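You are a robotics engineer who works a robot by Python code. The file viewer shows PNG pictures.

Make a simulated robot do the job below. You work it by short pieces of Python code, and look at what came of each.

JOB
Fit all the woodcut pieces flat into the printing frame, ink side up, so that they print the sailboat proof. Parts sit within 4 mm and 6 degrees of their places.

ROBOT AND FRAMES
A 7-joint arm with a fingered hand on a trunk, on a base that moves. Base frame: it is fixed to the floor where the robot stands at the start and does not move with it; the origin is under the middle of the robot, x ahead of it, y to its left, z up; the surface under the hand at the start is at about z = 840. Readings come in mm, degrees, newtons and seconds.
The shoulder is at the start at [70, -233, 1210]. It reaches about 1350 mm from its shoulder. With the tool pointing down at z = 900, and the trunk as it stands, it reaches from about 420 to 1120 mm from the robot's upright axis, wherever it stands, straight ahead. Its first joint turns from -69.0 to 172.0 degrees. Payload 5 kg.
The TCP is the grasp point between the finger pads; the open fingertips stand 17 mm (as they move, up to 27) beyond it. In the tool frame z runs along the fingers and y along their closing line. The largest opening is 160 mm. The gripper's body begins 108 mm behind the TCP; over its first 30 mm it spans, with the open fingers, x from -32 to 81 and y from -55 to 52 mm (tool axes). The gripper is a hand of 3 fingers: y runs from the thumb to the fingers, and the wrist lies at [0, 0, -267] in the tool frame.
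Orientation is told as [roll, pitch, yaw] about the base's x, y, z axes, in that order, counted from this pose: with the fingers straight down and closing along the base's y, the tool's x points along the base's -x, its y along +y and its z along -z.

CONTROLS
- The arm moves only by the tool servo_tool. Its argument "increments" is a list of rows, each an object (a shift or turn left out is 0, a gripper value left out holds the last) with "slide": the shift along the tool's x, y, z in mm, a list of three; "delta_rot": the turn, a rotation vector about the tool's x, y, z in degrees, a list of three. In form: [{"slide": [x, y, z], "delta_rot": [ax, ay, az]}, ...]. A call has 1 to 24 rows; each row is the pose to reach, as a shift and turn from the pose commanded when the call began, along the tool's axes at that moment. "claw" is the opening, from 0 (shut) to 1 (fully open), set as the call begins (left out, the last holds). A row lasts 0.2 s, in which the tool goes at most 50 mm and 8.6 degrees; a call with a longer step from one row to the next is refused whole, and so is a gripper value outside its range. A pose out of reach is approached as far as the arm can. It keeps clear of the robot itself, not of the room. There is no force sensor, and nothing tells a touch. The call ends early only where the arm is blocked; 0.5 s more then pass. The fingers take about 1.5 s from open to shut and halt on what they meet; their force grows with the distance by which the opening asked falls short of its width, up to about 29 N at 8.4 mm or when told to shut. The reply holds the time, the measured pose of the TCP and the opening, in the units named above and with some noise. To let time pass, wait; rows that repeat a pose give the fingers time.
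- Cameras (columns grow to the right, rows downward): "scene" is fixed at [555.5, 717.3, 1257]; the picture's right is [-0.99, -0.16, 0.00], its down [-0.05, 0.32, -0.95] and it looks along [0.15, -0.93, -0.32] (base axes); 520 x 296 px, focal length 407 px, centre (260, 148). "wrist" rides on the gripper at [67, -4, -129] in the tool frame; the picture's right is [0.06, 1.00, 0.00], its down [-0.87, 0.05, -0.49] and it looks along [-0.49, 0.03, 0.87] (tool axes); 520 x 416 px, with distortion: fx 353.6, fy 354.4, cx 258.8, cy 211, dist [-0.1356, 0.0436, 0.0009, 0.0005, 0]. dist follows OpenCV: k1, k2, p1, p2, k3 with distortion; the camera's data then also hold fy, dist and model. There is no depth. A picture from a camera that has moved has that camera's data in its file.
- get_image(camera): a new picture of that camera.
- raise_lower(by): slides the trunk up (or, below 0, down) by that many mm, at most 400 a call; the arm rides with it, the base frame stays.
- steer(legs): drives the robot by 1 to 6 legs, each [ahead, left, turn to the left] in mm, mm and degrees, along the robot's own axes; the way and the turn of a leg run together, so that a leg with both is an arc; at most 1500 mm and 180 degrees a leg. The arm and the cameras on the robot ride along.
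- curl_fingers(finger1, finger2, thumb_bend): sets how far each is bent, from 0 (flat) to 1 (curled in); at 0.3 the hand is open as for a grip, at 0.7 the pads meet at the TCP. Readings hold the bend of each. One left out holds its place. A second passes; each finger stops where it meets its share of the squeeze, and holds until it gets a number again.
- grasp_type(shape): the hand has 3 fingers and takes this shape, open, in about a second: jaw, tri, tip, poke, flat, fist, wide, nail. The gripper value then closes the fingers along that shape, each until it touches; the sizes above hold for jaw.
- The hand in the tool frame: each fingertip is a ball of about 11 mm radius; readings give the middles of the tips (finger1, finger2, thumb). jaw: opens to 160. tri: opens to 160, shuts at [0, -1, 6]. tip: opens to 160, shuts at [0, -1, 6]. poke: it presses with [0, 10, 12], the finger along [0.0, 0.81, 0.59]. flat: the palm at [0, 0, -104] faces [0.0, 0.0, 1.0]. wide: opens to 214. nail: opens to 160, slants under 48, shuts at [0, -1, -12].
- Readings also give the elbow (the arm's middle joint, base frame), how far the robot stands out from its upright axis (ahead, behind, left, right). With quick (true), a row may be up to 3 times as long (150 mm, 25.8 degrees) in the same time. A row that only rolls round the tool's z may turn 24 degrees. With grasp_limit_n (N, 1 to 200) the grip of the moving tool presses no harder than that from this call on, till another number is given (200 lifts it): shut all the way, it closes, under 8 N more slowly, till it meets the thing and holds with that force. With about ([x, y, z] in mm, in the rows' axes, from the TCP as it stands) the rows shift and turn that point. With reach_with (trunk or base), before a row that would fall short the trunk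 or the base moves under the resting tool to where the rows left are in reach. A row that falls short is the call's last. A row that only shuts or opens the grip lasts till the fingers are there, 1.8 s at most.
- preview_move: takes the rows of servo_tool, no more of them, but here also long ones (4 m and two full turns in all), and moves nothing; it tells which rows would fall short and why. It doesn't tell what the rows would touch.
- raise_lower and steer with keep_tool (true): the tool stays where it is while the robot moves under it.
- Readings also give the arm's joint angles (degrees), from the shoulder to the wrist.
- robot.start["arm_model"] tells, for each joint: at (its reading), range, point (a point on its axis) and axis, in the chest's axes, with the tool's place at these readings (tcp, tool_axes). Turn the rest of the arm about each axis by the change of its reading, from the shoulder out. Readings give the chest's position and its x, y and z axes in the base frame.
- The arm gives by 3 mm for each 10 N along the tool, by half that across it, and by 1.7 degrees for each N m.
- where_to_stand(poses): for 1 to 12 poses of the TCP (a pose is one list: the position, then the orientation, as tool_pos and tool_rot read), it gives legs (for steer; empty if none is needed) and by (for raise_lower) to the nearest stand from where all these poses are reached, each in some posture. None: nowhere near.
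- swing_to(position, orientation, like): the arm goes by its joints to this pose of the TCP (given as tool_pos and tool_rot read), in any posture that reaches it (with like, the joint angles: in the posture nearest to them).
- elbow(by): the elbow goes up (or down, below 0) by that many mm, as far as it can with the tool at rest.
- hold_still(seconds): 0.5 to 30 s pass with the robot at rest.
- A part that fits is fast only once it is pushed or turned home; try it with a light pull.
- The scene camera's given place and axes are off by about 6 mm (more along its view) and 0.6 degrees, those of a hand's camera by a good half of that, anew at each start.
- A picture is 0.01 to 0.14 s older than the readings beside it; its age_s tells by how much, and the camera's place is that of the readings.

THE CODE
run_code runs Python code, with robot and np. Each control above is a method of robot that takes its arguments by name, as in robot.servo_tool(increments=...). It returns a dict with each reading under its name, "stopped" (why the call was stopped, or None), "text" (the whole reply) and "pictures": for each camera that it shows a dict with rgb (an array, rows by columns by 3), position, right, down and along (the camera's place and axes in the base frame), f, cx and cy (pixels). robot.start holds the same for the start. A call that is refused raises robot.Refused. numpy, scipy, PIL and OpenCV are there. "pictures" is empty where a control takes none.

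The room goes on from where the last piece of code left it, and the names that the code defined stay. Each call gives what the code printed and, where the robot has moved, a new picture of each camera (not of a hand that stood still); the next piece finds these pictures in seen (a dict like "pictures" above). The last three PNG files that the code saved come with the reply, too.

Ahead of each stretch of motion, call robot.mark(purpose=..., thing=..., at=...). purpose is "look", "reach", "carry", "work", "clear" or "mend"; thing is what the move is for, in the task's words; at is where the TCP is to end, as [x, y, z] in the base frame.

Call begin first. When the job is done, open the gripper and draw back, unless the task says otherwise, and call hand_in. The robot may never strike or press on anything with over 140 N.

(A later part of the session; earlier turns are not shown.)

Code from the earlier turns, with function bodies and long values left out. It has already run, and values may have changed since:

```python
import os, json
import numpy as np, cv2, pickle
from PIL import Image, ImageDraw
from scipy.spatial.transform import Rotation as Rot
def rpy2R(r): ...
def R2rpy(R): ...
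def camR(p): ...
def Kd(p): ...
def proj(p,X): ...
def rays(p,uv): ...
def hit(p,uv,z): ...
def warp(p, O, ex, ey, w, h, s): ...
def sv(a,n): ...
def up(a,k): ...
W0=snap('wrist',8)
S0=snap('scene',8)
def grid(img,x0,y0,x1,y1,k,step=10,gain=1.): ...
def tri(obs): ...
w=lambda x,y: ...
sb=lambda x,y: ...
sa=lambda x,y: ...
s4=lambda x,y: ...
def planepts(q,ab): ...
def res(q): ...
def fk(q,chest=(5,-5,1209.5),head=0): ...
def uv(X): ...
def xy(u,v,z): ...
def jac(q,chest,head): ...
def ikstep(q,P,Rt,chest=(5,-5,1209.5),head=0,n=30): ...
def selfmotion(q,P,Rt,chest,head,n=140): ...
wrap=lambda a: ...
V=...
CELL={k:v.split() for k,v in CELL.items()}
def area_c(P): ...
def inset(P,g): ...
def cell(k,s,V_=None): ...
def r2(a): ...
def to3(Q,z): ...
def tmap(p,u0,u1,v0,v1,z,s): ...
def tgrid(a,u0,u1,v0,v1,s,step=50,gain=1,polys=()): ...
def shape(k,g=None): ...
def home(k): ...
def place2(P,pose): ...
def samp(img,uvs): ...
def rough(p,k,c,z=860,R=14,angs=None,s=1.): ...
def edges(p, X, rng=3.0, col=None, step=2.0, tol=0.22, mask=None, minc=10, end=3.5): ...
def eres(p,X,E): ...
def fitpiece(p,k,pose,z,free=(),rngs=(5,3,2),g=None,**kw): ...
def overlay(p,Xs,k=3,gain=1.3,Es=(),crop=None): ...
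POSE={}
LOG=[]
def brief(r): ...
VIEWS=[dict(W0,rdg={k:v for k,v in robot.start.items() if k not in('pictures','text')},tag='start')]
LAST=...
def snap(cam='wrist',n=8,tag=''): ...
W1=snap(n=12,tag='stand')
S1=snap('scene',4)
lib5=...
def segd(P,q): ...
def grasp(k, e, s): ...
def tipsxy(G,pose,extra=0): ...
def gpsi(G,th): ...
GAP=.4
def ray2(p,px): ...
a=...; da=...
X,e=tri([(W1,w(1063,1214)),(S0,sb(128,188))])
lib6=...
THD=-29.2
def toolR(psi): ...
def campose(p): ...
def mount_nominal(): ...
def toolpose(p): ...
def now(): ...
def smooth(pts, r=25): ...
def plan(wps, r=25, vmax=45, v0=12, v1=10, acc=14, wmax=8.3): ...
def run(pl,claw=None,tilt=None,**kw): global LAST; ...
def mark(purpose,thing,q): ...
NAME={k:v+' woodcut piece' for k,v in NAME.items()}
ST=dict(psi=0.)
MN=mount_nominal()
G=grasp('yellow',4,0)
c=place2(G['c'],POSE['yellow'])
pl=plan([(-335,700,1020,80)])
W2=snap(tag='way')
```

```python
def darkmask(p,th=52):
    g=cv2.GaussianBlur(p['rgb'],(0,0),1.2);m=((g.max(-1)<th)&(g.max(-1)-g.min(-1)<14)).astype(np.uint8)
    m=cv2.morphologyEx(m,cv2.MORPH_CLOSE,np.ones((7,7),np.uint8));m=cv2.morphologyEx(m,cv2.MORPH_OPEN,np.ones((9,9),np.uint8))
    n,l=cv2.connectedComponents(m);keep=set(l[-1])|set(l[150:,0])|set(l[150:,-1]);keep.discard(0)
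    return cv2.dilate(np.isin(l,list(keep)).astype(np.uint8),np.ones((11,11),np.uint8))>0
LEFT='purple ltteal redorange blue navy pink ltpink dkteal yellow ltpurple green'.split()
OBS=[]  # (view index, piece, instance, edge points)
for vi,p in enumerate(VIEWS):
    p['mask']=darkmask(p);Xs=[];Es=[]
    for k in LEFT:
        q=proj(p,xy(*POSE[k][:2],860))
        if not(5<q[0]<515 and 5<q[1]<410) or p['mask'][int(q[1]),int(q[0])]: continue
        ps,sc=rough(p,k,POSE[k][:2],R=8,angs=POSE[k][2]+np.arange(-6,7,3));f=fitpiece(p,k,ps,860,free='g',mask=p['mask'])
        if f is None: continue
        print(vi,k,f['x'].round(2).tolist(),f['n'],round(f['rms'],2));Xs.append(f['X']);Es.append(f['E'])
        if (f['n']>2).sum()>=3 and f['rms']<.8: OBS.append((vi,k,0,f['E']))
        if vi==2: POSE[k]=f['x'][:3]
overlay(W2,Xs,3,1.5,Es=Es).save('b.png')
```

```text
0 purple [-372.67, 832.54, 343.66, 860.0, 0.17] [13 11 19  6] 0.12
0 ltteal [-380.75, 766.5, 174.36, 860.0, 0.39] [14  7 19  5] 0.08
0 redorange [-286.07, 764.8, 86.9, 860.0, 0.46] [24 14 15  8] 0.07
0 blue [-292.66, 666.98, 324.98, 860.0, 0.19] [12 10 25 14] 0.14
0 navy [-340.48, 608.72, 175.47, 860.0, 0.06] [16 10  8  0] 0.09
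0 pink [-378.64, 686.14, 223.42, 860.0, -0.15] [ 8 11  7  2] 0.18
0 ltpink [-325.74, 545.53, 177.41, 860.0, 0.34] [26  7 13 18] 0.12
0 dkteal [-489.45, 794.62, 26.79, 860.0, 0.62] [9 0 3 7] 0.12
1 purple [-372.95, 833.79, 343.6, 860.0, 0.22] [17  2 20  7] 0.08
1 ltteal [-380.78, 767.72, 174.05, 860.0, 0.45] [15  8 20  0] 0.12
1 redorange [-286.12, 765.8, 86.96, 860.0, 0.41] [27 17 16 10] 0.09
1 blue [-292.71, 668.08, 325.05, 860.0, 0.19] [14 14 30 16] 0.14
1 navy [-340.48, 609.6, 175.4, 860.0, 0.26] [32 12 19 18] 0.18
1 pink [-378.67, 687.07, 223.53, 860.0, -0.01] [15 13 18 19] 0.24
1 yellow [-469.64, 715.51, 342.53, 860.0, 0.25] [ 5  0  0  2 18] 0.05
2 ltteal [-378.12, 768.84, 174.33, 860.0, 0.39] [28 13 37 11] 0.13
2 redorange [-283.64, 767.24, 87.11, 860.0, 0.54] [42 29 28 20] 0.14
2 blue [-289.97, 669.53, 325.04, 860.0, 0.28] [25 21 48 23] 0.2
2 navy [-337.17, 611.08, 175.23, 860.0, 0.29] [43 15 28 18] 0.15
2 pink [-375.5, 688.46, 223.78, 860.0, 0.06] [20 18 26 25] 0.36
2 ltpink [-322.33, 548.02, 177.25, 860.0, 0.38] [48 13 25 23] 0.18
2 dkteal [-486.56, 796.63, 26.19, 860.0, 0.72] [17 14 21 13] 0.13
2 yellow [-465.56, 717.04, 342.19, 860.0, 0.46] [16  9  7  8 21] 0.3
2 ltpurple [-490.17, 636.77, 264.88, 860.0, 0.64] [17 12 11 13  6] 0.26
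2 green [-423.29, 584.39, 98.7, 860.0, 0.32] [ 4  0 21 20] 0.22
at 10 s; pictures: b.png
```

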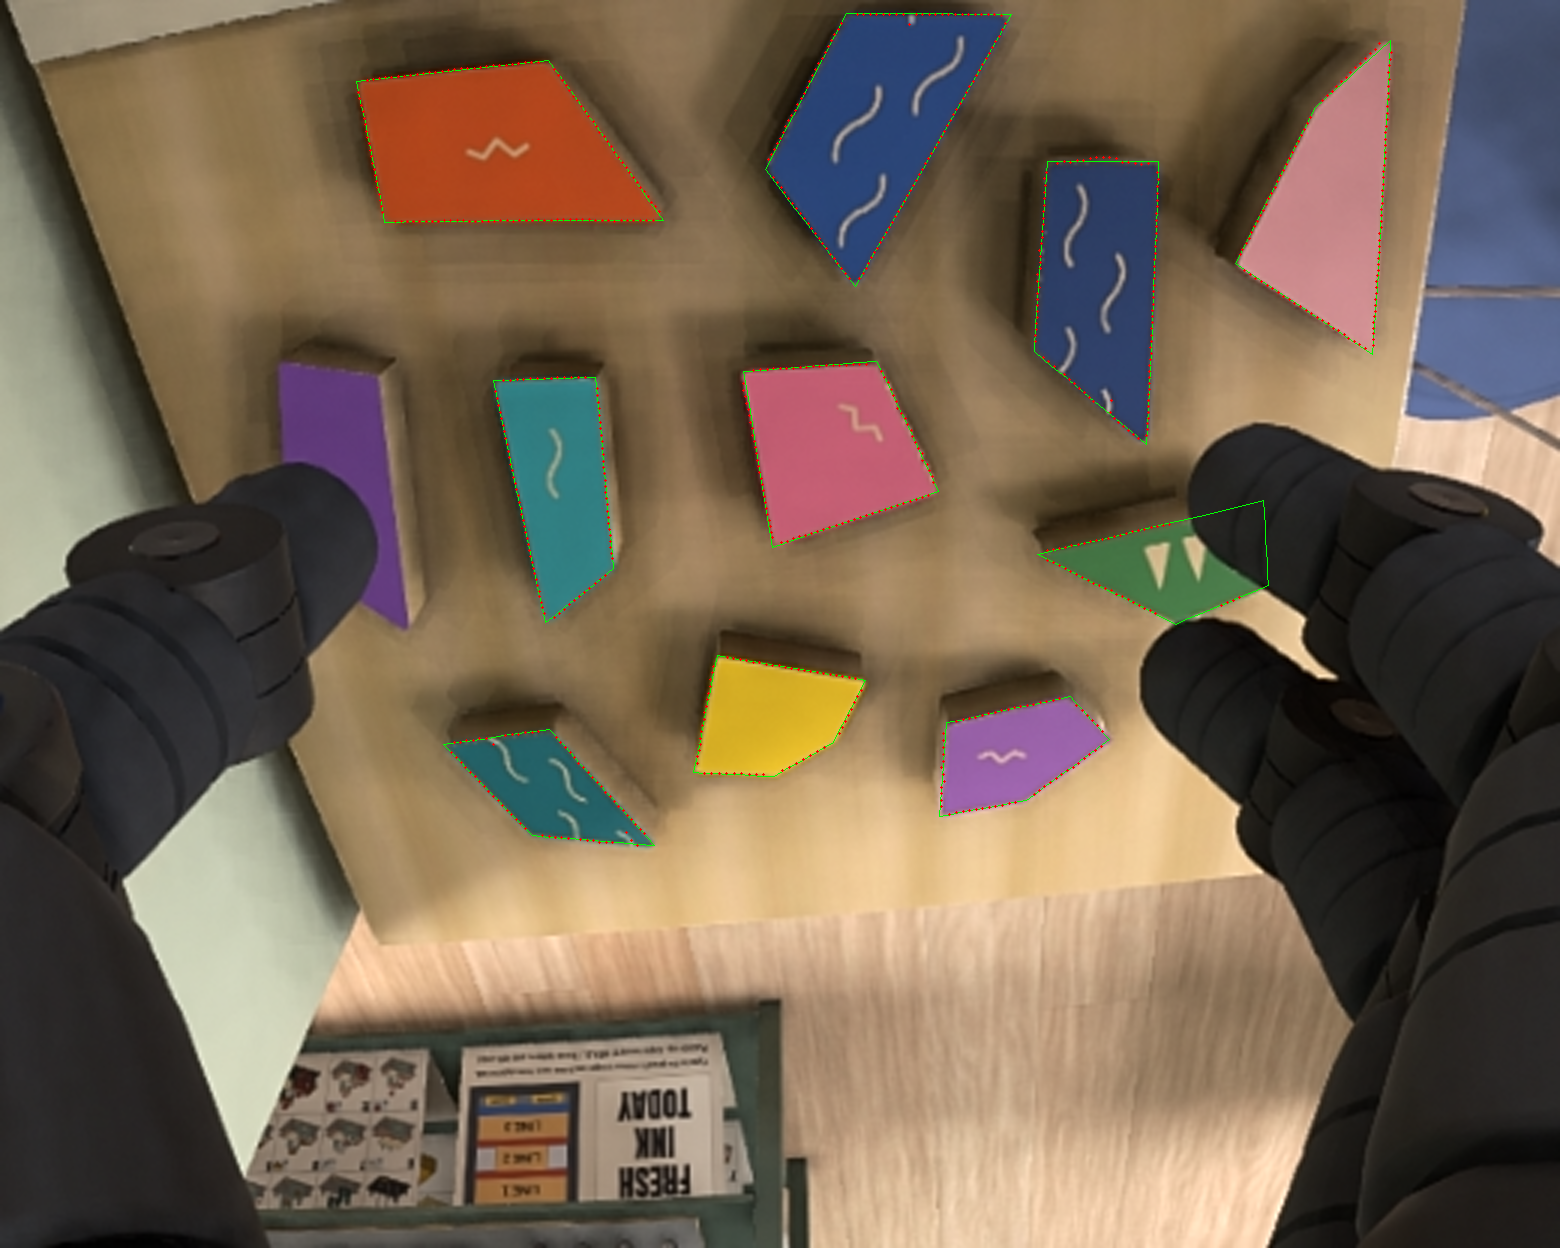

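```python
for p in VIEWS:
    R=rpy2R(p['rdg']['tool_rot']);print((R.T@(p['position']-p['rdg']['tool_pos'])).round(2),Rot.from_matrix(R.T@camR(p)@MN[0].T).as_rotvec(degrees=True).round(2))
lib7=r'''
from scipy.sparse import lil_matrix
def corr(p,m,d=None):
    # camera with the mount correction m (rotation vector in degrees, shift; camera axes) and a correction d in the room
    R,t=campose(p.get('raw',p));t=t+R@m[3:6];R=R@Rot.from_rotvec(m[:3],degrees=True).as_matrix()
    if d is not None: R=Rot.from_rotvec(d[:3],degrees=True).as_matrix()@R;t=t+d[3:6]
    q=dict(p);q['raw']=p.get('raw',{k:p[k] for k in('position','right','down','along')});q['position']=t;q['right'],q['down'],q['along']=R.T;return q
def toolcam(p,m):
    q={k:v for k,v in p.items() if k!='raw'};q['position']=MN[1];q['right'],q['down'],q['along']=MN[0].T;return corr(q,m)
def tipedges(p,m,c,rng=12):
    q=toolcam(p,m);d=c-q['position'];D=np.linalg.norm(d);d/=D;a=np.array([0,0,1.])-d*d[2];a/=np.linalg.norm(a);b=np.cross(d,a);out=[]
    for an in np.radians(np.arange(-66,67,6)):
        e=a*np.cos(an)+b*np.sin(an);u0=proj(q,c+e*11);u1=proj(q,c+e*12);n=(u1-u0)/np.linalg.norm(u1-u0)
        ss=np.arange(-rng,rng,.25);pr=samp(p['rgb'],u0+ss[:,None]*n).sum(1);g=pr[4:]-pr[:-4];i=g.argmax()
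        if g[i]<45 or i<6 or i>len(g)-8 or pr[i-4]>190: continue
        w=g[i-3:i+4].clip(0)**2;out.append(u0+n*(w@ss[i-1:i+6])/w.sum())
    return np.array(out)
def tipres(p,m,c,U,rad=11):
    q=toolcam(p,m);r=rays(q,U);r/=np.linalg.norm(r,axis=1)[:,None];d=c-q['position']
    return np.linalg.norm(d-(r@d)[:,None]*r,axis=1)-rad
'''
open('lib7.py','w').write(lib7);exec(lib7)
MN=mount_nominal();M=np.zeros(6);TIP=[]
for vi in(1,2):
    p=VIEWS[vi];im=overlay(p,[],3,2.)
    d=ImageDraw.Draw(im)
    for j in(0,2):
        c=np.array(p['rdg']['fingertips'][j]);U=tipedges(p,M,c,16);TIP.append((vi,c,U));print(vi,j,len(U),tipres(p,M,c,U).round(1))
        for a in (U+.5)*3-.5: d.ellipse([a[0]-1,a[1]-1,a[0]+1,a[1]+1],fill=(255,0,0))
    for c in p['rdg']['fingertips']:
        a=(proj(toolcam(p,M),np.array(c))+.5)*3-.5;d.ellipse([a[0]-3,a[1]-3,a[0]+3,a[1]+3],fill=(0,255,0))
    im.crop((0,350,1560,900)).save(f'{"ab"[vi-1]}.png')
```

```text
[  65.65   -5.32 -128.26] [-0.11 -0.05 -0.03]
[  64.17   -4.8  -127.6 ] [0.11 0.05 0.03]
[  67.57   -5.95 -128.59] [ 0.18  0.1  -0.05]
1 0 22 [-0.8 -0.9 -0.8 -0.9 -0.7 -0.6 -0.5 -0.6 -0.4 -0.4 -0.4 -0.3 -0.3 -0.2
 -0.1 -0.2  0.  -0.  -0.  -0.1  0.1 -0.2]
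1 2 11 [ 0.3  0.1 -0.1 -0.3 -0.5 -0.7 -0.8 -1.   4.  -1.7  2.2]
2 0 20 [ 4.8  1.   0.9  1.1  1.3  1.3  1.3  1.2  1.1  0.9  0.9  0.7  0.5  0.5
  0.2 -0.1 -0.4 -0.7 -0.8 -1. ]
2 2 21 [ 1.8  1.7  1.8  1.6  1.2  0.8  0.5  0.  -0.2 -0.6 -0.8 -1.1 -1.3 -1.4
  2.   1.2 -1.8 -2.  -2.  -2.  -2.1]
at 10 s; pictures: a.png, b.png
```

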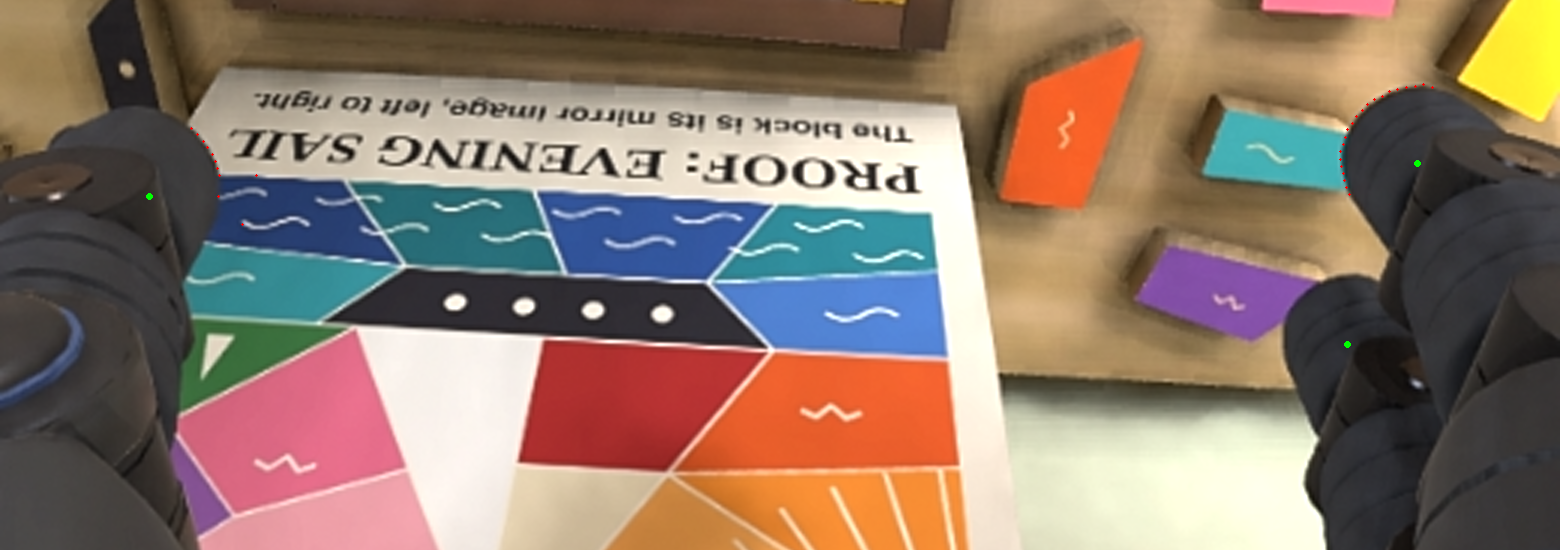

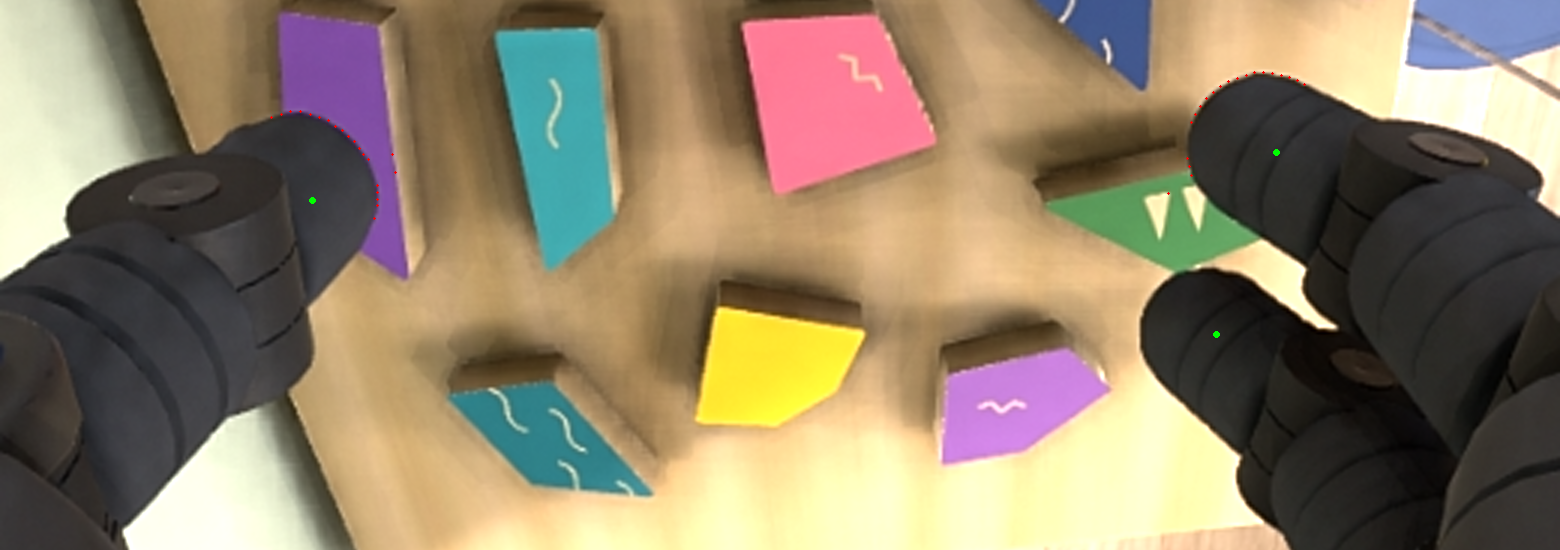

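```python
MN=(MN[0],np.array([66.7,-4.4,-128.7]))
V0=dict(V)
FREE=dict(t1='x',s2='xy',s1='xy',l1='y',t2='x',m1='y',m2='y',j1='xy',j2='xy',l2='y',h1='x',w1='x',h2='x',h3='x',h4='x',h5='x',l4='y',b1='x',b2='x',b3='x',r1='y',w2='xy',p1='xy',t3='x',p2='xy',r4='y',p3='xy',r3='y',c1='x',c2='y')
VI=[(n,'xy'.index(a)) for n in FREE for a in FREE[n]]
WEAK=set('t3 p2 r4 p3 r3 c1 c2'.split())
lib8=r'''
def Vof(dv):
    W={n:list(V0[n]) for n in V0}
    for (n,a),d in zip(VI,dv): W[n][a]+=d
    for n in('m1','m2','m3','m4'): W[n][0]=W['t2'][0]
    W['m3'][1]=W['j2'][1];return W
def online(W,a,b,c):
    a,b,c=[np.array(W[x]) for x in(a,b,c)];d=(c-a)/np.linalg.norm(c-a);return d[0]*(b-a)[1]-d[1]*(b-a)[0]
def bundle(obs,sv_t=.5,sv_r=.1,verbose=True):
    vs=sorted({o[0] for o in obs});ins=sorted({(o[1],o[2]) for o in obs});nv=len(VI)
    o_v=10+nv;o_i=o_v+6*len(vs)
    x0=np.r_[M,ZT,ZF,GAP,0,[V[n][a]-V0[n][a] for n,a in VI],np.zeros(6*len(vs)),np.concatenate([INST[i] for i in ins])]
    def f(x,sp=None):
        W=Vof(x[10:o_v]);cams={vi:corr(VIEWS[vi],x[:6],x[o_v+6*j:o_v+6*j+6]) for j,vi in enumerate(vs)};r=[];sh={}
        for vi,k,n,E in obs:
            if k not in sh: P=cell(k,1.,W)*(1+x[9]/100);sh[k]=inset(P,x[8])-area_c(P)[1]
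            j=o_i+3*ins.index((k,n));e=eres(cams[vi],to3(place2(sh[k],x[j:j+3]),x[7] if n>=100 else x[6]),E)/.4
            r.append(np.sign(e)*np.sqrt(np.log1p(e*e)))
            if sp is not None: sp.append((len(e),list(range(o_v))+list(range(o_v+6*vs.index(vi),o_v+6*vs.index(vi)+6))+[j,j+1,j+2]))
        for vi,c,U in TIP:
            e=tipres(VIEWS[vi],x[:6],c,U)/.7;r.append(.4*np.sign(e)*np.sqrt(np.log1p(e*e)))
            if sp is not None: sp.append((len(e),list(range(6))))
        pr=np.r_[x[:3]/.4,x[3:6]/3,(x[6]-860)/10,(x[7]-863)/10,x[9]/3,x[10:o_v]/[1.5 if n in WEAK else .3 for n,a in VI],
                 [online(W,*t)/.03 for t in(('m1','j1','j2'),('m1','j2','h1'),('m2','w2','w1'))]]
        r.append(pr)
        if sp is not None: sp.append((len(pr),list(range(o_v))))
        for j in range(len(vs)):
            r.append(x[o_v+6*j:o_v+6*j+6]/np.r_[[sv_r]*3,[sv_t]*3])
            if sp is not None: sp.append((6,list(range(o_v+6*j,o_v+6*j+6))))
        return np.concatenate(r)
    sp=[];r0=f(x0,sp);S=lil_matrix((len(r0),len(x0)),dtype=int);a=0
    for n,c in sp: S[a:a+n,c]=1;a+=n
    from scipy.optimize._numdiff import approx_derivative,group_columns
    S=S.tocsr();gr=group_columns(S);x=x0.copy();r=r0;lam=1e-4
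    for it in range(14):
        J=approx_derivative(f,x,method='2-point',abs_step=1e-4,sparsity=(S,gr),f0=r);H=(J.T@J).toarray();g=J.T@r
        for tr in range(6):
            dx=-np.linalg.solve(H+lam*np.eye(len(x)),g);r1=f(x+dx)
            if r1@r1<r@r: lam/=5;break
            lam=max(lam*20,.1)
        else: break
        dc=r@r-r1@r1;x+=dx;r=r1
        if dc<.2: break
    sd=np.sqrt(np.diag(np.linalg.inv(H+1e-6*np.eye(len(x)))))
    out=dict(M=x[:6],ZT=x[6],ZF=x[7],GAP=x[8],scale=x[9],V=Vof(x[10:o_v]),dv=x[10:o_v],views={vi:x[o_v+6*j:o_v+6*j+6] for j,vi in enumerate(vs)},inst={i:x[o_i+3*j:o_i+3*j+3] for j,i in enumerate(ins)})
    if verbose:
        print('cost',round(r@r),len(r),'M',x[:6].round(2),sd[:6].round(2),'ZT,ZF,g,scale',x[6:10].round(2),sd[6:10].round(2))
        print({n+'xy'[a]:round(float(d),2) for (n,a),d in zip(VI,out['dv']) if abs(d)>.15})
        for vi in vs[-12:]: print(' view',vi,VIEWS[vi]['tag'],out['views'][vi].round(2))
    return out
'''
open('lib8.py','w').write(lib8);exec(lib8)
ZT=860.;ZF=863.;INST={(k,0):POSE[k].copy() for k in POSE}
B=bundle(OBS)
B2=bundle(OBS,.05,.01)
```

```text
cost 274 1739 M [-0.4  -0.19 -0.21  0.56 -0.43  1.66] [0.09 0.13 0.2  0.51 0.46 0.93] ZT,ZF,g,scale [8.5896e+02 8.6300e+02 3.4000e-01 4.0000e-02] [ 1.61 10.    0.08  0.57]
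{'s2x': -0.27, 's1y': -0.24, 'l1y': -0.26, 't2x': 0.25, 'm2y': -0.25, 'j1x': 0.22, 'j2x': 0.15, 'j2y': -0.35, 'l2y': -0.28, 'h1x': -0.42, 'h2x': -0.22, 'h3x': 0.15, 'h4x': -0.52, 'h5x': -0.2, 'b2x': 0.23, 'b3x': 0.35, 'w2x': -0.59, 'p1x': -0.27, 't3x': 0.59, 'p2x': 1.3, 'p2y': -0.62, 'r4y': -0.6, 'p3x': 1.37, 'p3y': -0.53}
 view 0 start [-0.06 -0.02 -0.04  0.   -0.38 -0.23]
 view 1 stand [ 0.07 -0.03  0.04  0.    0.32 -0.12]
 view 2 way [-0.01 -0.03 -0.01  0.01  0.05  0.36]
cost 300 1739 M [-0.2  -0.6   0.23  1.85 -0.51  0.35] [0.04 0.04 0.06 0.3  0.38 0.69] ZT,ZF,g,scale [ 8.6093e+02  8.6300e+02  3.1000e-01 -6.7000e-01] [ 0.81 10.    0.08  0.41]
{'s2x': -0.34, 's1y': -0.2, 'l1y': -0.26, 't2x': 0.28, 'm2y': -0.23, 'j1x': 0.25, 'j1y': -0.15, 'j2x': 0.26, 'j2y': -0.29, 'l2y': -0.27, 'h1x': -0.32, 'h2x': -0.22, 'h4x': -0.51, 'b2x': 0.26, 'b3x': 0.33, 'w2x': -0.57, 'p1x': -0.24, 't3x': 0.43, 'p2x': 1.39, 'p2y': -0.65, 'r4y': -0.9, 'p3x': 1.4, 'p3y': -0.56}
 view 0 start [-0.01  0.01  0.   -0.02 -0.03 -0.04]
 view 1 stand [ 0.   -0.01  0.    0.02  0.02  0.  ]
 view 2 way [ 0.    0.   -0.    0.    0.01  0.03]
at 10 s; pictures: none, as the robot has not moved
```

```python
def adopt(B):
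    global M,ZT,ZF,GAP
    M=B['M'].copy();ZT=B['ZT'];ZF=B['ZF'];GAP=B['GAP'];s=1+B['scale']/100
    V.update({n:tuple(a) for n,a in B['V'].items()});INST.update({i:a.copy() for i,a in B['inst'].items()})
B=bundle(OBS,.25,.04);adopt(B)
for k in LEFT: POSE[k]=INST[(k,0)]
G=grasp('yellow',4,0);c=place2(G['c'],POSE['yellow']);psi=gpsi(G,POSE['yellow'][2]);print(c,psi,G['w'])
pl=plan([(c[0],c[1],935,psi),(c[0],c[1],902,psi)]);print(len(pl[3]))
run(pl,claw=(G['w']+13)/160);W3=snap(tag='hover yellow');print(LAST['fingertips'],now()[1:],uv(now()[1]))
```

```text
cost 281 1739 M [-0.34 -0.37  0.04  0.76 -0.71  0.75] [0.07 0.1  0.16 0.45 0.43 0.89] ZT,ZF,g,scale [ 8.5982e+02  8.6300e+02  3.3000e-01 -1.8000e-01] [ 1.15 10.    0.08  0.48]
{'s2x': -0.29, 's1y': -0.23, 'l1y': -0.26, 't2x': 0.25, 'm2y': -0.24, 'j1x': 0.22, 'j2x': 0.17, 'j2y': -0.34, 'l2y': -0.28, 'h1x': -0.4, 'h2x': -0.22, 'h4x': -0.53, 'h5x': -0.17, 'b2x': 0.24, 'b3x': 0.34, 'w2x': -0.59, 'p1x': -0.27, 't3x': 0.52, 'p2x': 1.33, 'p2y': -0.61, 'r4y': -0.68, 'p3x': 1.39, 'p3y': -0.55}
 view 0 start [-0.04  0.01 -0.02 -0.06 -0.23 -0.17]
 view 1 stand [ 0.03 -0.02  0.02  0.07  0.19 -0.05]
 view 2 way [ 0.01  0.   -0.01 -0.01  0.04  0.23]
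[-468.73423041  719.12101549] 162.40920625856495 44.62264474581097
14
stop: None t 13.3 uvz [-468.2  718.8] 902.3 rot [0.1, 0.1, 133.4] w 57.5 q [105.0, 6.3, -129.7, 102.8, -50.4, 6.5, -68.5] elb [-143.  656.] 1534.0
[[15.4, 38.9, 5.9], [-15.8, 40.1, 6.1], [-0.8, -40.9, 5.2]] (array([858.47106927,  57.32312621, 902.13132957]), 162.60715696418214) [-468.85202564  721.41270824]
at 13 s; pictures: scene, wrist
```

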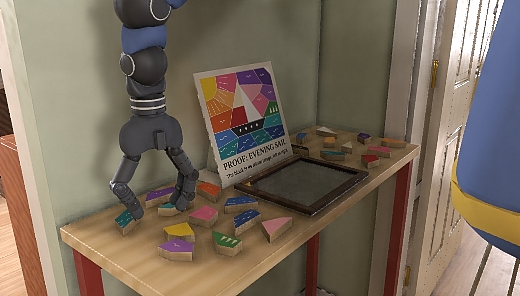

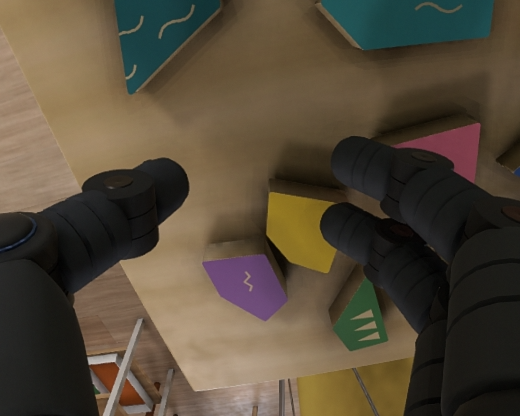

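```python
S3=snap('scene',4)
a=np.vstack([up(S1['rgb'][170:275,90:300],6),up(S3['rgb'][170:275,90:300],6)]);sv(a*1.15,'a.png')
p=corr(W3,M);overlay(p,[to3(place2(shape(k),POSE[k]),ZT) for k in LEFT],3,1.6).save('b.png')
print(LAST['text']);print(os.listdir('pics'))
```

```text
t: 13.3
tool_pos: [855.9, 58.0, 902.3]
tool_rot: [0.1, 0.1, 133.4]
grip_width: 57.5
shape: jaw
bend: [0.56, 0.56, 0.55]
fingertips: [[15.4, 38.9, 5.9], [-15.8, 40.1, 6.1], [-0.8, -40.9, 5.2]]
joint angles: [105.0, 6.3, -129.7, 102.8, -50.4, 6.5, -68.5]
elbow: [642.1, -195.1, 1534.0]
joints allow a turn about the tool's z of: [250.0, -110.0]
trunk travel left (down, up): [-800.0, 140.0]
robot x, y, heading: [226.8, 337.2, -28.6]
stands out: [774.0, 280.0, 280.0, 355.0]
chest position: [232.1, 329.1, 1408.9]
chest axes: [[0.877, -0.4804, -0.005], [0.4804, 0.877, 0.0019], [0.0035, -0.0041, 1.0]]
['024_wrist.json', '001_scene.png', '015_scene.json', '020_scene.png', '065_scene.json', '029_wrist.png', '036_scene.png', '063_wrist.json', '034_wrist.json', '007_wrist.png', '032_wrist.json', '033_wrist.json', '040_wrist.png', '049_wrist.json', '050_wrist.json', '060_wrist.png', '005_wrist.json', '052_wrist.json', '020_wrist.png', '041_wrist.json', '023_scene.png', '000_scene.png', '044_wrist.json', '013_scene.png', '017_scene.json', '051_scene.json', '052_wrist.png', '057_wrist.json', '067_scene.png', '039_scene.png', '014_scene.json', '033_wrist.png', '011_scene.png', '034_wrist.png', '036_scene.json', '046_wrist.json', '010_wrist.png', '043_wrist.json', '037_scene.png', '004_wrist.json', '064_wrist.png', '011_scene.json', '009_wrist.png', '020_scene.json', '007_wrist.json', '000_wrist.json', '048_wrist.json', '000_scene.json', '004_wrist.png', '005_wrist.png', '001_wrist.json', '041_wrist.png', '029_wrist.json',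 '039_scene.json', '025_wrist.json', '059_wrist.json', '054_wrist.json', '054_wrist.png', '032_wrist.png', '027_wrist.json', '040_wrist.json', '016_scene.png', '001_wrist.png', '051_wrist.json', '045_wrist.png', '013_scene.json', '008_wrist.png', '048_wrist.png', '061_wrist.png', '016_scene.json', '063_wrist.png', '014_scene.png', '057_wrist.png', '051_scene.png', '000_wrist.png', '065_scene.png', '044_wrist.png', '017_scene.png', '031_wrist.png', '055_wrist.png', '035_wrist.json', '056_wrist.json', '002_wrist.png', '015_scene.png', '006_wrist.png', '068_scene.png', '025_wrist.png', '064_wrist.json', '009_wrist.json', '023_wrist.json', '038_scene.png', '055_wrist.json', '027_wrist.png', '045_wrist.json', '023_scene.json', '056_wrist.png', '023_wrist.png', '008_wrist.json', '006_wrist.json', '066_scene.json', '058_wrist.png', '030_wrist.json', '020_wrist.json', '026_wrist.json', '003_wrist.png', '064_scene.json', '037_scene.json', '002_wrist.json', '026_wrist.png', '051_wrist.png', '003_wrist.json', '067_scene.json', '018_scene.json', '018_scene.png', '028_wrist.json', '028_wrist.png', '049_wrist.png', '043_wrist.png', '050_wrist.png', '060_wrist.json', '066_scene.png', '047_wrist.png', '031_wrist.json', '038_scene.json', '047_wrist.json', '024_wrist.png', '064_scene.png', '012_scene.png', '030_wrist.png', '062_wrist.png', '068_scene.json', '058_wrist.json', '046_wrist.png', '059_wrist.png', '062_wrist.json', '010_wrist.json', '001_scene.json', '061_wrist.json', '012_scene.json', '035_wrist.png']
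at 13 s; pictures: a.png, b.png
```

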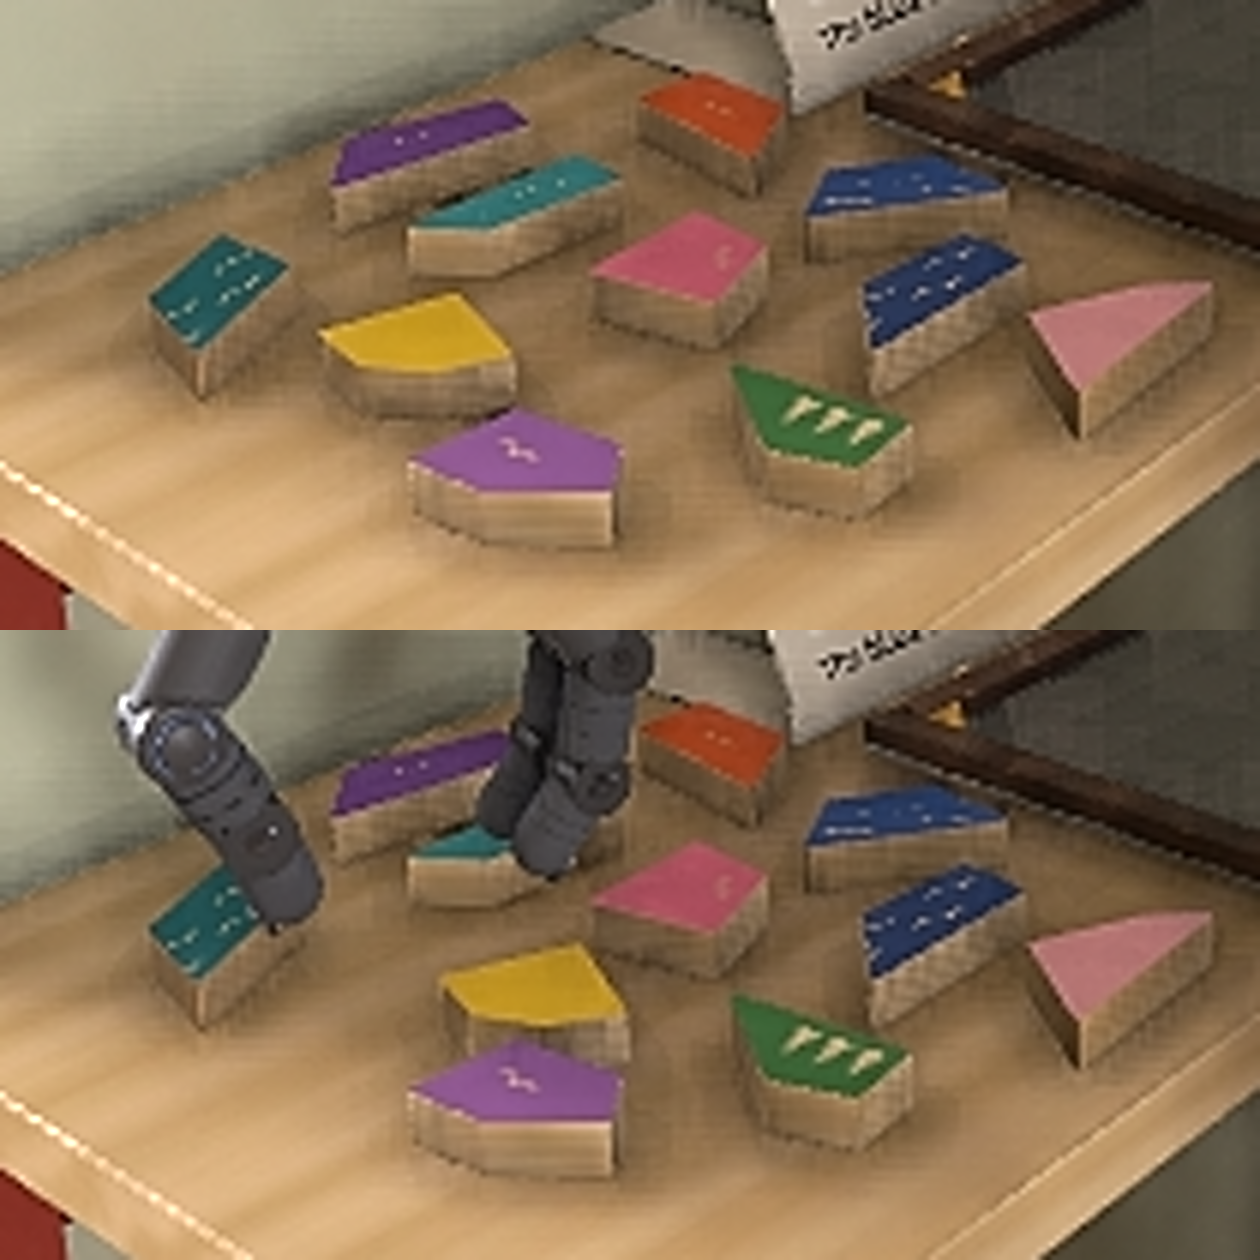

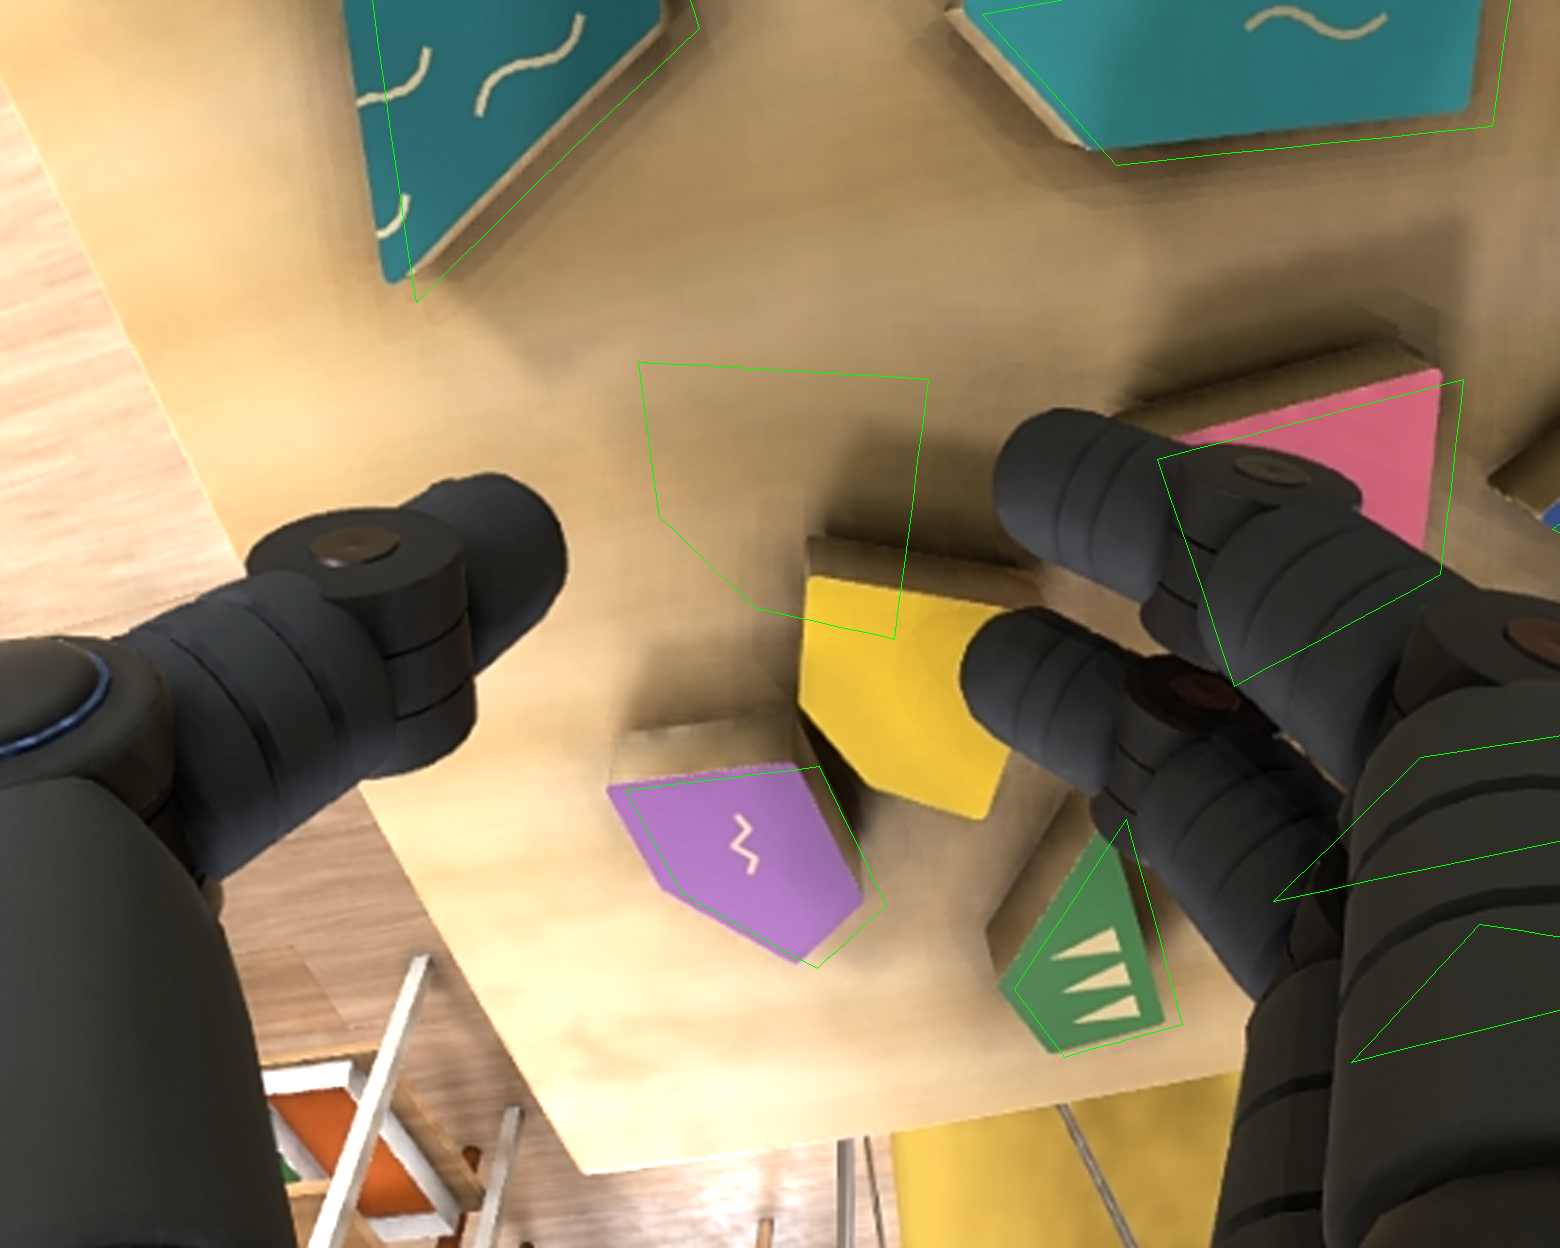

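```python
def addview(vi,ks,inst=None,z=None,R=8,show=None,M_=None,da=6,quiet=False):
    p=VIEWS[vi];p['mask']=darkmask(p);q=corr(p,M);Xs=[];Es=[];out={}
    for k in ks:
        n=CUR[k];ps=INST[(k,n)];zz=ZF if n>=100 else ZT
        U=proj(q,to3(place2(shape(k),ps),zz));ins=(U[:,0]>3)&(U[:,0]<517)&(U[:,1]>3)&(U[:,1]<413)
        if ins.sum()<2: continue
        c=proj(q,xy(*ps[:2],zz))
        if R and 5<c[0]<515 and 5<c[1]<410 and ins.all() and not p['mask'][U[:,1].astype(int),U[:,0].astype(int)].any() and not p['mask'][int(c[1]),int(c[0])]:
            ps,sc=rough(q,k,ps[:2],z=zz,R=R,angs=ps[2]+np.arange(-da,da+1,3))
        f=fitpiece(q,k,ps,zz,mask=p['mask'],rngs=(12,6,3,2))
        if f is None: continue
        ok=(f['n']>3).sum()>=2 and f['rms']<.8 and f['n'].sum()>25
        if not quiet: print(vi,k,f['x'][:3].round(2).tolist(),'d',(f['x'][:3]-INST[(k,n)]).round(2).tolist(),f['n'],round(f['rms'],2),'' if ok else 'NO')
        if ok: Xs.append(f['X']);Es.append(f['E']);out[k]=f
    if show: overlay(q,Xs,3,1.5,Es=Es).save(show)
    return out
CUR={k:0 for k in CELL};CUR['yellow']=1
INST[('yellow',1)]=np.r_[uv(hit(corr(W3,M),[302,226],ZT))[0],340];print(INST[('yellow',1)])
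o=addview(3,['yellow','ltpurple','green','pink','dkteal','ltteal'],show='a.png')
for k,f in o.items(): OBS.append((3,k,CUR[k],f['E']))
p=W3
for j in(0,1,2):
    c=np.array(p['rdg']['fingertips'][j]);U=tipedges(p,M,c,16);TIP.append((3,c,U));print(j,len(U),tipres(p,M,c,U).round(1))
B=bundle(OBS,.7,.1);B2=bundle(OBS,.05,.01)
```

```text
[-455.23875535  676.6684598   340.        ]
3 yellow [-453.28, 672.42, 335.17] d [1.96, -4.25, -4.83] [28 18 14 16 10] 0.12 
3 ltpurple [-496.38, 640.89, 264.73] d [-4.3, 2.54, -0.17] [22 29 16 22 12] 0.26 
3 green [-429.18, 588.83, 97.6] d [-4.07, 2.08, -0.19] [10 17 24 26] 0.2 
3 pink [-380.74, 692.91, 223.65] d [-3.93, 3.21, 0.12] [ 0 25 39  0] 0.12 
3 dkteal [-492.72, 801.7, 26.0] d [-4.17, 2.96, 0.26] [ 0 38 61  0] 0.12 
3 ltteal [-383.53, 773.41, 174.09] d [-4.03, 3.14, -0.0] [60 15  0 28] 0.16 
0 15 [ 0.2  0.3  0.4  0.5  0.6  0.4  0.4  0.3  0.5  0.3  0.1  0.  -0.1 -0.2
 -0.2]
1 23 [ 1.2  1.3  1.5  1.4  1.5  1.4  1.4  1.4  1.4  1.4  1.1  0.7  0.7  0.8
  0.7  0.4  0.3 -0.1 -0.4 -0.4 -0.3 -0.1 -0.1]
2 23 [ 3.   2.9  2.7  2.1  2.1  2.2  2.3  2.3  2.1  1.9  1.6  1.4  1.3  1.
  0.8  0.7  0.5  0.2 -0.1 -0.1 -0.2 -0.3 -0.4]
cost 459 2336 M [-0.35 -0.09 -0.2   0.17  0.28  3.  ] [0.06 0.1  0.15 0.39 0.34 0.72] ZT,ZF,g,scale [8.5695e+02 8.6300e+02 3.6000e-01 7.0000e-01] [ 0.99 10.    0.07  0.42]
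{'t1x': -0.28, 's2x': -0.39, 's1y': -0.22, 'l1y': -0.25, 't2x': 0.26, 'm1y': 0.15, 'j1x': 0.19, 'j2y': -0.42, 'l2y': -0.33, 'h1x': -0.54, 'w1x': -0.2, 'h2x': 0.19, 'h4x': -0.54, 'h5x': -0.41, 'b3x': 0.56, 'w2x': -0.74, 'p1x': -0.41, 'p1y': -0.18, 't3x': 0.42, 'p2x': 1.34, 'p2y': -0.86, 'r4y': -1.39, 'p3x': 1.17, 'p3y': -0.6, 'r3y': -0.33}
 view 0 start [-0.06 -0.04 -0.    0.03 -0.68  0.17]
 view 1 stand [ 0.08 -0.04  0.06  0.1   0.91  0.12]
 view 2 way [ 0.04 -0.09  0.    0.74 -0.17  0.43]
 view 3 hover yellow [-0.07 -0.02 -0.08 -0.84 -0.08 -0.7 ]
cost 954 2336 M [-0.09 -0.38 -0.17  1.65  0.94  3.25] [0.03 0.04 0.03 0.21 0.3  0.54] ZT,ZF,g,scale [8.5558e+02 8.6300e+02 6.3000e-01 2.2100e+00] [ 0.58 10.    0.06  0.34]
{'t1x': -0.28, 's2x': -0.31, 's1y': -0.35, 'l1y': -0.35, 't2x': 0.42, 'm1y': 0.19, 'm2y': -0.19, 'j1x': 0.24, 'j2y': -0.41, 'l2y': -0.27, 'h1x': -0.66, 'w1x': -0.2, 'h2x': 0.22, 'h4x': -0.34, 'h5x': -0.65, 'b2x': -0.23, 'b3x': 0.97, 'r1y': 0.19, 'w2x': -0.67, 'p1x': -0.61, 'p1y': -0.22, 't3x': -0.42, 'p2x': 1.17, 'p2y': -0.68, 'r4y': -0.88, 'p3x': 1.02, 'p3y': -0.47, 'r3y': -0.17}
 view 0 start [-0.04  0.   -0.02 -0.02 -0.16 -0.01]
 view 1 stand [ 0.08 -0.    0.03 -0.02  0.28  0.09]
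 view 2 way [-0.   -0.06 -0.02  0.23 -0.07  0.04]
 view 3 hover yellow [-0.01  0.01  0.   -0.18 -0.04 -0.12]
at 13 s; pictures: a.png
```

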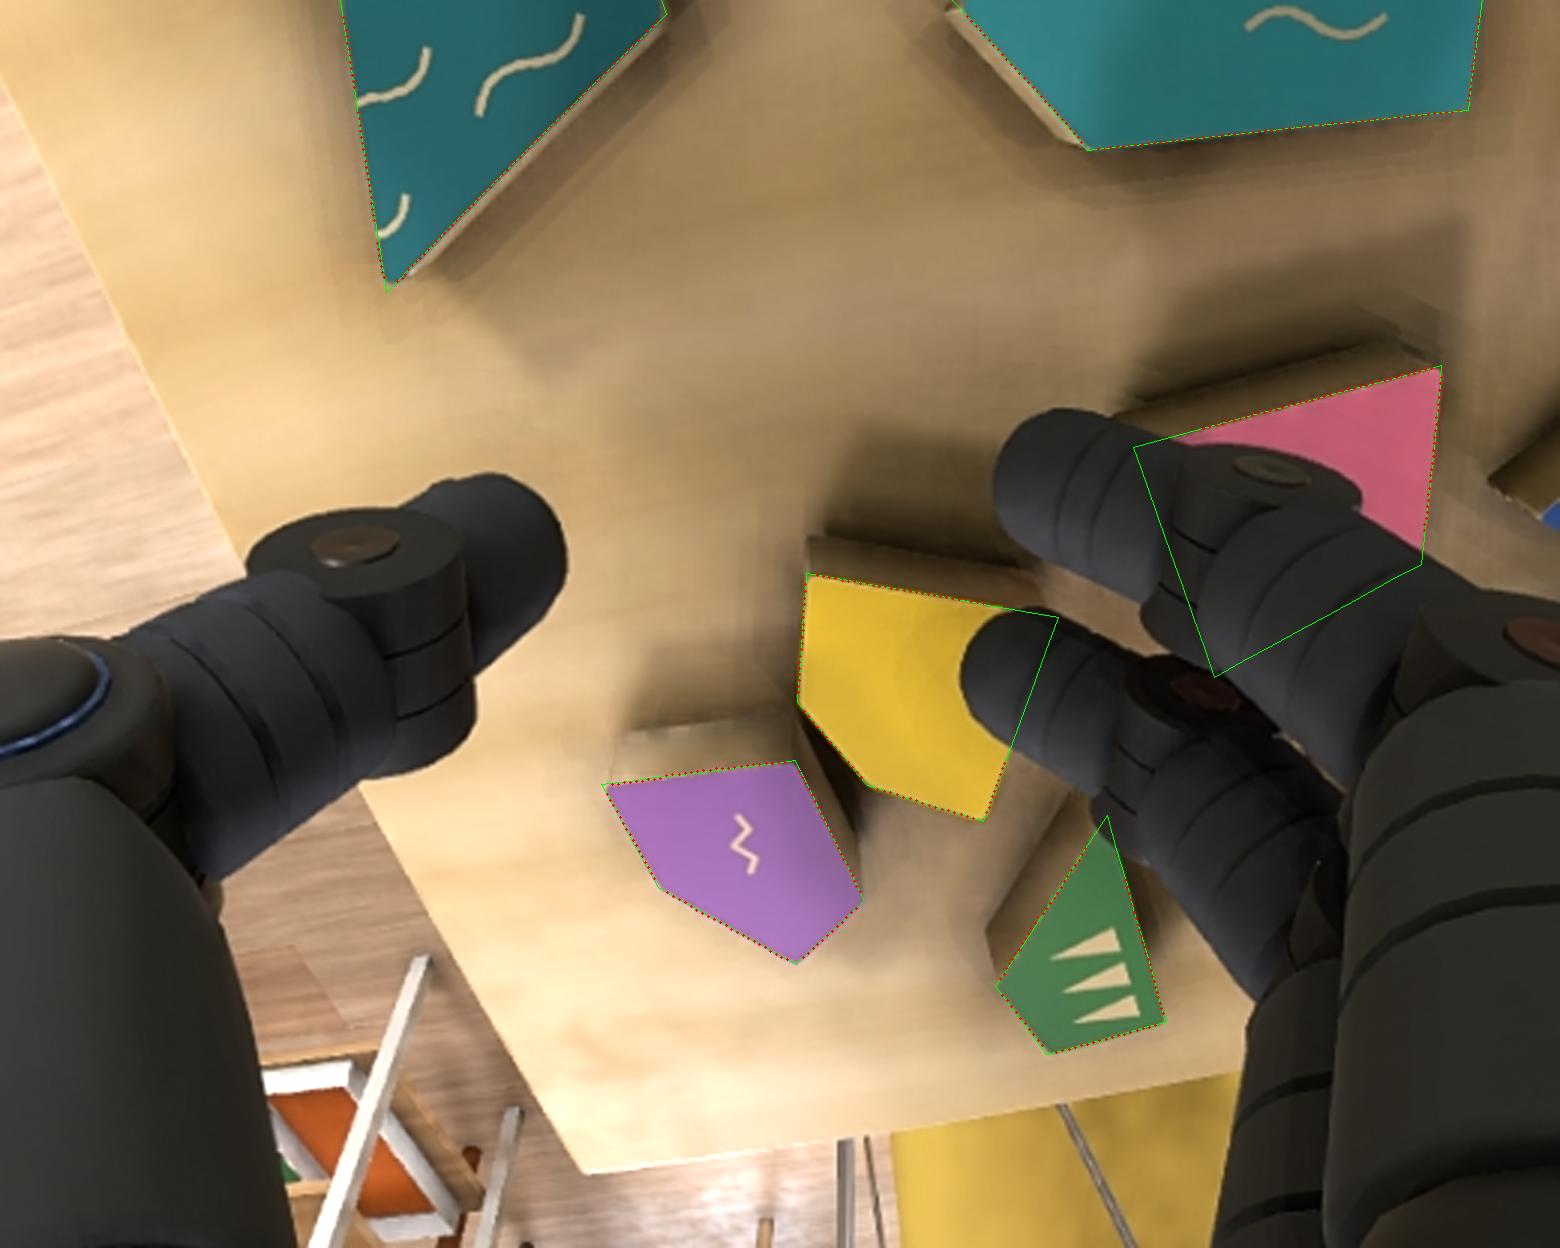

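```python
lib8=lib8.replace('x[9]/3,','x[9]/SCP,');exec(lib8);SCP=.02
B=bundle(OBS,.8,.1);adopt(B)
for vi,d in B['views'].items():
    p=VIEWS[vi];R=rpy2R(p['rdg']['tool_rot']);print(vi,'tool-derived minus given',(np.array(p['rdg']['tool_pos'])+R@MN[1]-p['position']).round(2),Rot.from_matrix(R@MN[0]@camR(p).T).as_rotvec(degrees=True).round(2))
def loose(): return {k:INST[(k,CUR[k])] for k in CELL if CUR[k]<100}
def fingerroom(G,ps,extra):
    T=tipsxy(G,ps,extra);return [min((round(segd(place2(shape(j),q),t)[0]-11,1),j) for j,q in loose().items() if j!=G['k']) for t in T]
G=grasp('yellow',4,0);print(fingerroom(G,INST[('yellow',1)],13),G)
for vi in(0,1):
    q=corr(VIEWS[vi],M,B['views'][vi]);tgrid(tmap(q,-245,55,510,750,853,5),-245,55,510,750,5,10,gain=2.2).save('ab'[vi]+'.png')
```

```text
cost 397 2336 M [-0.31 -0.11 -0.2   0.35  0.38  3.08] [0.06 0.1  0.15 0.38 0.34 0.74] ZT,ZF,g,scale [8.5737e+02 8.6300e+02 2.7000e-01 0.0000e+00] [ 0.99 10.    0.04  0.02]
{'t1x': -0.27, 's2x': -0.37, 's1y': -0.24, 'l1y': -0.28, 't2x': 0.19, 'j1x': 0.19, 'j2y': -0.38, 'l2y': -0.33, 'h1x': -0.42, 'w1x': -0.19, 'h4x': -0.7, 'h5x': -0.31, 'b3x': 0.51, 'w2x': -0.77, 'p1x': -0.4, 't3x': 0.53, 'p2x': 1.35, 'p2y': -0.81, 'r4y': -1.42, 'p3x': 1.22, 'p3y': -0.61, 'r3y': -0.37}
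 view 0 start [-0.05 -0.05 -0.    0.2  -0.6   0.08]
 view 1 stand [ 0.06 -0.05  0.05  0.19  1.05  0.05]
 view 2 way [ 0.05 -0.06 -0.01  0.85 -0.24  0.41]
 view 3 hover yellow [-0.07 -0.04 -0.07 -1.19 -0.22 -0.51]
0 tool-derived minus given [-1.05  0.92  0.44] [-0.17  0.08 -0.01]
1 tool-derived minus given [-2.03  1.57  1.11] [ 0.03 -0.04  0.04]
2 tool-derived minus given [-0.65  1.65  0.12] [ 0.12  0.05 -0.03]
3 tool-derived minus given [-2.77  0.58  0.21] [ 0.04 -0.08 -0.01]
[(np.float64(2.1), 'pink'), (np.float64(-1.0), 'green'), (np.float64(14.2), 'ltpurple')] {'k': 'yellow', 'e': 4, 's': 0, 'n': array([ 1., -0.]), 't': array([0., 1.]), 'w': np.float64(44.65156278474829), 'al': np.float64(-7.770315069129921), 'm': np.float64(6.333891220841224), 'vd': np.float64(7.690040082423216), 'c': array([-1.55140801,  0.        ])}
at 13 s; pictures: a.png, b.png
```

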